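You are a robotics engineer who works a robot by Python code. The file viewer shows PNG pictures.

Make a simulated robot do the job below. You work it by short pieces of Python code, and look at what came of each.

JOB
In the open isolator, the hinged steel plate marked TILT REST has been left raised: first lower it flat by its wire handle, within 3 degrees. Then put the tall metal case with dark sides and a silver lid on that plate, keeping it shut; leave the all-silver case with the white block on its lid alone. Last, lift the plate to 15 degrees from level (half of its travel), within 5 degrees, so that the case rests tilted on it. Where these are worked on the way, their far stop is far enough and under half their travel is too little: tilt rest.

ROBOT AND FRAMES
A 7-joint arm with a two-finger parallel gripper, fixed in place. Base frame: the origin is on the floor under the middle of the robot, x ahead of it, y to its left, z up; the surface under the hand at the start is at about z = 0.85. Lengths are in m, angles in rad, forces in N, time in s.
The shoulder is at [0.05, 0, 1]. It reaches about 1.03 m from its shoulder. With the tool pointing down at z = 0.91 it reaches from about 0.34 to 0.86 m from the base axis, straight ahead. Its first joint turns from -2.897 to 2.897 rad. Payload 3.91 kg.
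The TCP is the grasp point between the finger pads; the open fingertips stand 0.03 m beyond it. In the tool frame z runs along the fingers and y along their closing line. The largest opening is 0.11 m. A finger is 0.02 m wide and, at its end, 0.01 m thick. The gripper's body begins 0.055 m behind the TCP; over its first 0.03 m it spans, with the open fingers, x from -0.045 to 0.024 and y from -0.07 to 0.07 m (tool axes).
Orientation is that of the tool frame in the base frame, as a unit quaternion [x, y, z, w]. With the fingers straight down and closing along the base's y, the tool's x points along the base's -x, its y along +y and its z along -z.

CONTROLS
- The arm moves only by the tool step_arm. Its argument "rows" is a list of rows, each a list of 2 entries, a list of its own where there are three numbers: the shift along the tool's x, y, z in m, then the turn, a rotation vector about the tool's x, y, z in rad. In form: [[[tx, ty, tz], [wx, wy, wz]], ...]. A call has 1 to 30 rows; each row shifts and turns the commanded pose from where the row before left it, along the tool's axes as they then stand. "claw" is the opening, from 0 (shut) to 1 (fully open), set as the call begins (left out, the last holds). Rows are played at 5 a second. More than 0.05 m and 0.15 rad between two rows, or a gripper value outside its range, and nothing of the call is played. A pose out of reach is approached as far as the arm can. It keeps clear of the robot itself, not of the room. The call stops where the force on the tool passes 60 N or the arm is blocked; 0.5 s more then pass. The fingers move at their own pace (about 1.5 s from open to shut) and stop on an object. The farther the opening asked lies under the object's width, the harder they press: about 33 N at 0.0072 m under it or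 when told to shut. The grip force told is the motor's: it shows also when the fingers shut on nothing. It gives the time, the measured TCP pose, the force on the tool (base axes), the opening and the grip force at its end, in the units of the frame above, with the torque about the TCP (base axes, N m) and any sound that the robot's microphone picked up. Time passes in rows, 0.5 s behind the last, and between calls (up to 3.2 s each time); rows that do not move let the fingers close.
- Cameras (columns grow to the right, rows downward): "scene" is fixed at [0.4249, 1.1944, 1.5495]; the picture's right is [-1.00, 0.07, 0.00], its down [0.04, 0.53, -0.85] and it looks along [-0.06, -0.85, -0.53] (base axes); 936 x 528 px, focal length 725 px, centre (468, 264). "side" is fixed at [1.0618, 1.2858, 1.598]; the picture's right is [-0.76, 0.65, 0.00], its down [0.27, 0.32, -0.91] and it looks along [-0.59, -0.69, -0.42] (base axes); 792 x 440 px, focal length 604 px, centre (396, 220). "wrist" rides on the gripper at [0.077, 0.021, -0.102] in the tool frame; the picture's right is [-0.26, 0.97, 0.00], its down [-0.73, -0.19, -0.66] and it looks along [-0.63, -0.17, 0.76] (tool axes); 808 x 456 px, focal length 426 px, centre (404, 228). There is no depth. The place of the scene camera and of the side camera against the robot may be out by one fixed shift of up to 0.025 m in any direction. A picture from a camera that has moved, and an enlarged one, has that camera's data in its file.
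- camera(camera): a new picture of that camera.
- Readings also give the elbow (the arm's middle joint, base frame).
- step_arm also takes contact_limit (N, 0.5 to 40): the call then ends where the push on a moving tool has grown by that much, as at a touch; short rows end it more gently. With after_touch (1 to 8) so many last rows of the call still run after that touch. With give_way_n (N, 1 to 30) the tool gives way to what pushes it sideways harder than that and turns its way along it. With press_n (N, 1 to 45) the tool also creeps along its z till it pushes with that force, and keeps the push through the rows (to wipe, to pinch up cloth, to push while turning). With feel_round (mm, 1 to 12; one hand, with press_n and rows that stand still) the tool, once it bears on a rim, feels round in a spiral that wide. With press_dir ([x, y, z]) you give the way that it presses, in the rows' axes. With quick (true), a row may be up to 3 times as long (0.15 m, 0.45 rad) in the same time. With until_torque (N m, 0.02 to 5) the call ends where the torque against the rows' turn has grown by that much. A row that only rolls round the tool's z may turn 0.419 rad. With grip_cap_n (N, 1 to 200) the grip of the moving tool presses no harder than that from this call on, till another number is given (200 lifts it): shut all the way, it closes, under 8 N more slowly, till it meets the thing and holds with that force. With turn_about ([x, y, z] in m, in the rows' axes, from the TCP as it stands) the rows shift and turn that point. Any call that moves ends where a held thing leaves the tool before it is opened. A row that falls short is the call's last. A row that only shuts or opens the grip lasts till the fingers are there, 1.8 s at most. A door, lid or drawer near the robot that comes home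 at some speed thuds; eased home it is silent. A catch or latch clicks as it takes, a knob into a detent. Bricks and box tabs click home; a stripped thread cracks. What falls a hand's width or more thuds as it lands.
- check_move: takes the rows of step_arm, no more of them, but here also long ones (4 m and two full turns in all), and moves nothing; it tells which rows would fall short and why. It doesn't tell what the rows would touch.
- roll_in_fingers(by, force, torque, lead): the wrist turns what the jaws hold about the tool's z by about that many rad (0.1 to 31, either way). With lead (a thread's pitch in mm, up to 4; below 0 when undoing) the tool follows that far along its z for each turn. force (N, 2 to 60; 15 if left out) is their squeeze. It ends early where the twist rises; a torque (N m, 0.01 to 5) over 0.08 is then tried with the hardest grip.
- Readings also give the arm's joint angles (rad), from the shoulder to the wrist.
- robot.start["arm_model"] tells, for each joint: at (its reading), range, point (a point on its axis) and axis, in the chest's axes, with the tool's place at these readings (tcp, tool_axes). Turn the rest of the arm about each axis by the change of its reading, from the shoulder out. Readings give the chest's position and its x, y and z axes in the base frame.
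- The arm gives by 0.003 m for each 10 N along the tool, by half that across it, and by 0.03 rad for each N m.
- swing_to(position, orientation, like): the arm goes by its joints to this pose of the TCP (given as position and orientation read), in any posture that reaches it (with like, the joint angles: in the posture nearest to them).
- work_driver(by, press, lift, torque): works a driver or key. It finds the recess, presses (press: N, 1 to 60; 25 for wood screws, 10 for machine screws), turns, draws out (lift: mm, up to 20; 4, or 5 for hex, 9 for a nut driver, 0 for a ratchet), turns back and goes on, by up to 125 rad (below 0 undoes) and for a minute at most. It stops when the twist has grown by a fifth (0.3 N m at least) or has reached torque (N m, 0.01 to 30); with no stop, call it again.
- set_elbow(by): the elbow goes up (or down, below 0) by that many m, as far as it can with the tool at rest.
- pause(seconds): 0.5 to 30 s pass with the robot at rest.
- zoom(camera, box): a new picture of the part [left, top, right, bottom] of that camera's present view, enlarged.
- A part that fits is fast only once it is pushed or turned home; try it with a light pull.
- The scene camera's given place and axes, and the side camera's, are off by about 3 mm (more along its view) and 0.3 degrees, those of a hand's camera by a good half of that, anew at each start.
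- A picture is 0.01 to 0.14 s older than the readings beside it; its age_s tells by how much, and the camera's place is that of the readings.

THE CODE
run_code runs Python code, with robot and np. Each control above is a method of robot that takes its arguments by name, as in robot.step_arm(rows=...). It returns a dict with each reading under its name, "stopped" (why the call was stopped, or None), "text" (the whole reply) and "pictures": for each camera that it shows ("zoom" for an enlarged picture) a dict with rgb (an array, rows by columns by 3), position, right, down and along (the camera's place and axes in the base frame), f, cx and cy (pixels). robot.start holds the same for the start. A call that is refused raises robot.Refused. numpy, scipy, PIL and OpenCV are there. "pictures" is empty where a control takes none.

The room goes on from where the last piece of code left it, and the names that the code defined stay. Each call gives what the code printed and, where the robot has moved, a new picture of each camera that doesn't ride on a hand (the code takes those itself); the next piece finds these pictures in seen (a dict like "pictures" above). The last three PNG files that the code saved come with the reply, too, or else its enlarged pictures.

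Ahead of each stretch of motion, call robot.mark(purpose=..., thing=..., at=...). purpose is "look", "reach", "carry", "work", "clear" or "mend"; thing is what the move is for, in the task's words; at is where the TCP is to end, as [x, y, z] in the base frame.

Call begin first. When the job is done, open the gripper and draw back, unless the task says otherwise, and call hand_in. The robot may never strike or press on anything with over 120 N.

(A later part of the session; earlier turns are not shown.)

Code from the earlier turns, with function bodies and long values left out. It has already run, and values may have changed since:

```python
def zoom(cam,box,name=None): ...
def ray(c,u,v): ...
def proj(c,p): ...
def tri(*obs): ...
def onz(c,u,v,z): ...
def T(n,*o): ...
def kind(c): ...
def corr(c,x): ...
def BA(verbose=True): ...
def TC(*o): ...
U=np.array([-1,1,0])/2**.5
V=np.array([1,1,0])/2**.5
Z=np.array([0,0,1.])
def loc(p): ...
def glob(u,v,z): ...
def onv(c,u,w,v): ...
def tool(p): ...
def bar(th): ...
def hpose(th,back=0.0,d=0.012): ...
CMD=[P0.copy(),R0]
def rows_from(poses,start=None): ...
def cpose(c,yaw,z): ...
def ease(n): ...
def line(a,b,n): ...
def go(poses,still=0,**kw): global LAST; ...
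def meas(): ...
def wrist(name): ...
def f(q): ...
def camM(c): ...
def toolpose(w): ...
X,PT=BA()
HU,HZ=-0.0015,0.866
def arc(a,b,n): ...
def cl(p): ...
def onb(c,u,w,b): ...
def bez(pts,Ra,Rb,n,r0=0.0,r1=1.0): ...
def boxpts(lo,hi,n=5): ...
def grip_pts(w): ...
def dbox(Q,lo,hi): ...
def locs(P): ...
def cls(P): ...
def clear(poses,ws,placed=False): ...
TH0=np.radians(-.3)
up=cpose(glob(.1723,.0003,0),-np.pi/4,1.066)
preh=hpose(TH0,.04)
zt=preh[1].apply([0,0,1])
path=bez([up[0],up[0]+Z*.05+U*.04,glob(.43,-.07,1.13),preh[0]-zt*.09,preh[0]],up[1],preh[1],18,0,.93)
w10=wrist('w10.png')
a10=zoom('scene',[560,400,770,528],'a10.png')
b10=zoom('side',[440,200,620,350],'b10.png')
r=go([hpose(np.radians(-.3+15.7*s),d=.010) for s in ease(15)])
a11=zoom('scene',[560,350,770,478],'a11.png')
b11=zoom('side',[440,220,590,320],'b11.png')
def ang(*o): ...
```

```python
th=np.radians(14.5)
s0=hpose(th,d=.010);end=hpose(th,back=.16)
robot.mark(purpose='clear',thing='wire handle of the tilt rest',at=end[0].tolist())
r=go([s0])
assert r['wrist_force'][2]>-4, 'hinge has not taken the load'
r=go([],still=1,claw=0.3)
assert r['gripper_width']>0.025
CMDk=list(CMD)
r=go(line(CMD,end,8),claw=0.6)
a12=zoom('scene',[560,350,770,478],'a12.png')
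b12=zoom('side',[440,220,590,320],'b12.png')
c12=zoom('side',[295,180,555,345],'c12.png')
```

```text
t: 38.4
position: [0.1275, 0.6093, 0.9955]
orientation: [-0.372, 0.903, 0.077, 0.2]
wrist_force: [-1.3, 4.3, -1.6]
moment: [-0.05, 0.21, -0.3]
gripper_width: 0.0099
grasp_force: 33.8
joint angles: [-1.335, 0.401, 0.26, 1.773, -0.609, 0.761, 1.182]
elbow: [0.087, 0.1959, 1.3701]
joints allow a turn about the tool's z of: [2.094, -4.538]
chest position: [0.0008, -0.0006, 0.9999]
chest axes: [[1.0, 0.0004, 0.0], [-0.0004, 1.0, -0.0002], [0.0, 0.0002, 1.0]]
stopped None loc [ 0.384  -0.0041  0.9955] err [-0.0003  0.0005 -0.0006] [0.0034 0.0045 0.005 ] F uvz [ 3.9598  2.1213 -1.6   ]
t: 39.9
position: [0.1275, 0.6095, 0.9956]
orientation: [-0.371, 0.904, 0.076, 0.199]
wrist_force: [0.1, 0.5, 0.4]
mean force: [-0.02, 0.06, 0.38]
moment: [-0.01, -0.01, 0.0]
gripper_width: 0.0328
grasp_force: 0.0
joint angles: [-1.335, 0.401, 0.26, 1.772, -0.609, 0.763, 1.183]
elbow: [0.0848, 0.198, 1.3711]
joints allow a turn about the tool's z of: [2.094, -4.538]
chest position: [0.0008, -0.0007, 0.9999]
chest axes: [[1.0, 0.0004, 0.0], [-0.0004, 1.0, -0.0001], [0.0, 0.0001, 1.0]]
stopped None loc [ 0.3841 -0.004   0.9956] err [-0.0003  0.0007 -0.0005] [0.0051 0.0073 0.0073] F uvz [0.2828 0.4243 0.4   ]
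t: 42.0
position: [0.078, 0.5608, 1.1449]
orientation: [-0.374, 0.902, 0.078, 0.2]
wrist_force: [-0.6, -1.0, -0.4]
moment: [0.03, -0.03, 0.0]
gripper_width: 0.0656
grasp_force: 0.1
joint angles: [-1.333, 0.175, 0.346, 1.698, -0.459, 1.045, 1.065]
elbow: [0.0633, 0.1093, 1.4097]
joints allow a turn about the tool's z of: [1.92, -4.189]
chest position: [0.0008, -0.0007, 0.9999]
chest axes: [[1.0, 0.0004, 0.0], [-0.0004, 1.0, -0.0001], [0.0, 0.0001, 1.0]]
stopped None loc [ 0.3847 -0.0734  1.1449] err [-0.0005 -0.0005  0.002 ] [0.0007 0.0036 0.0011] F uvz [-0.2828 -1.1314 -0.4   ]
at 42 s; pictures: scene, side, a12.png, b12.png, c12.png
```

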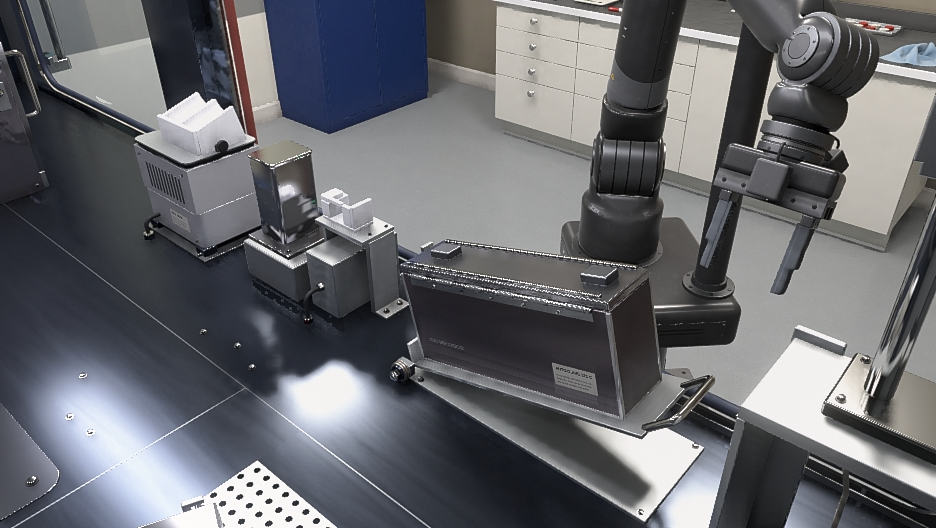

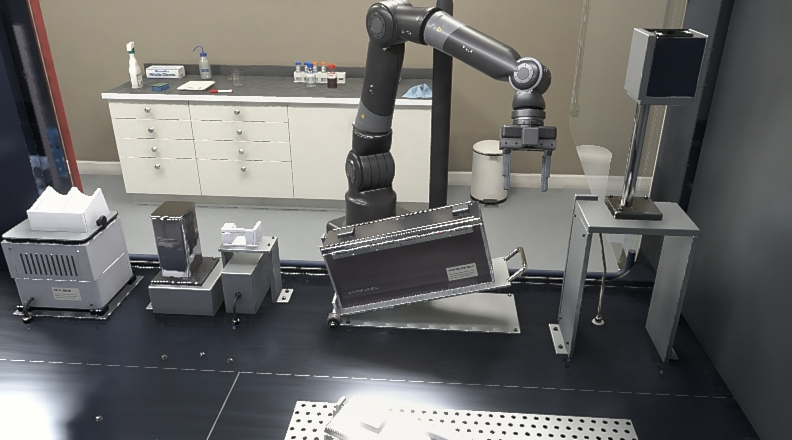

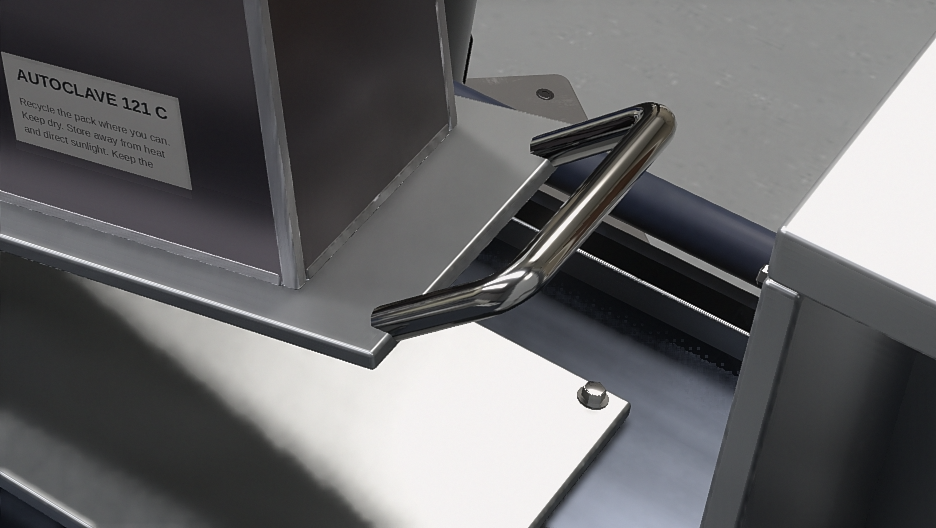

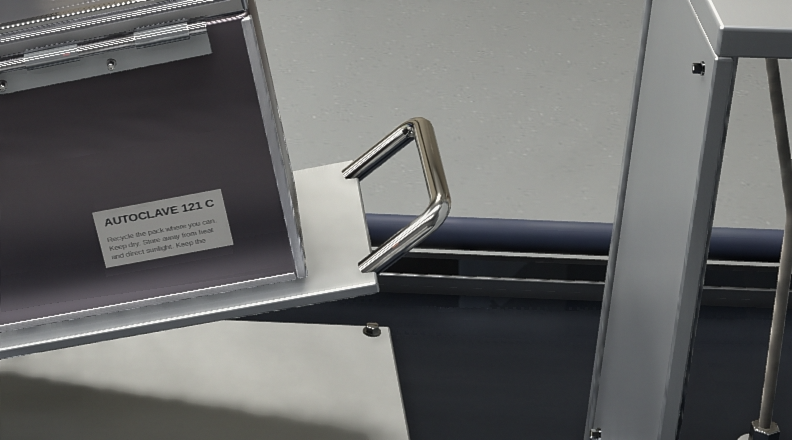

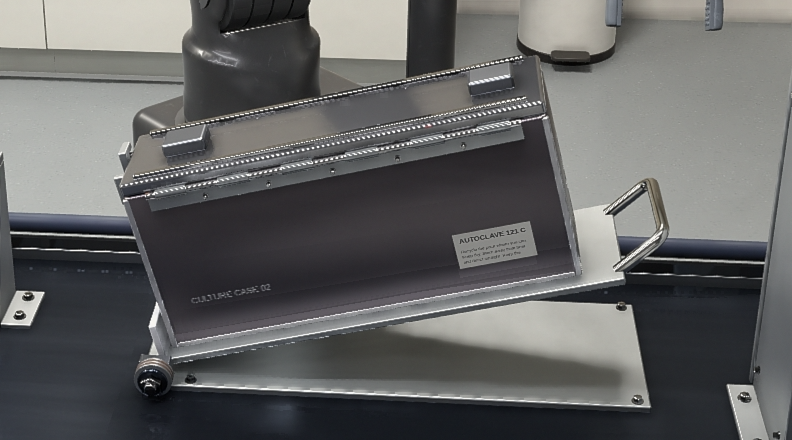

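Request:
hand_in()

```text
Handed in.
```

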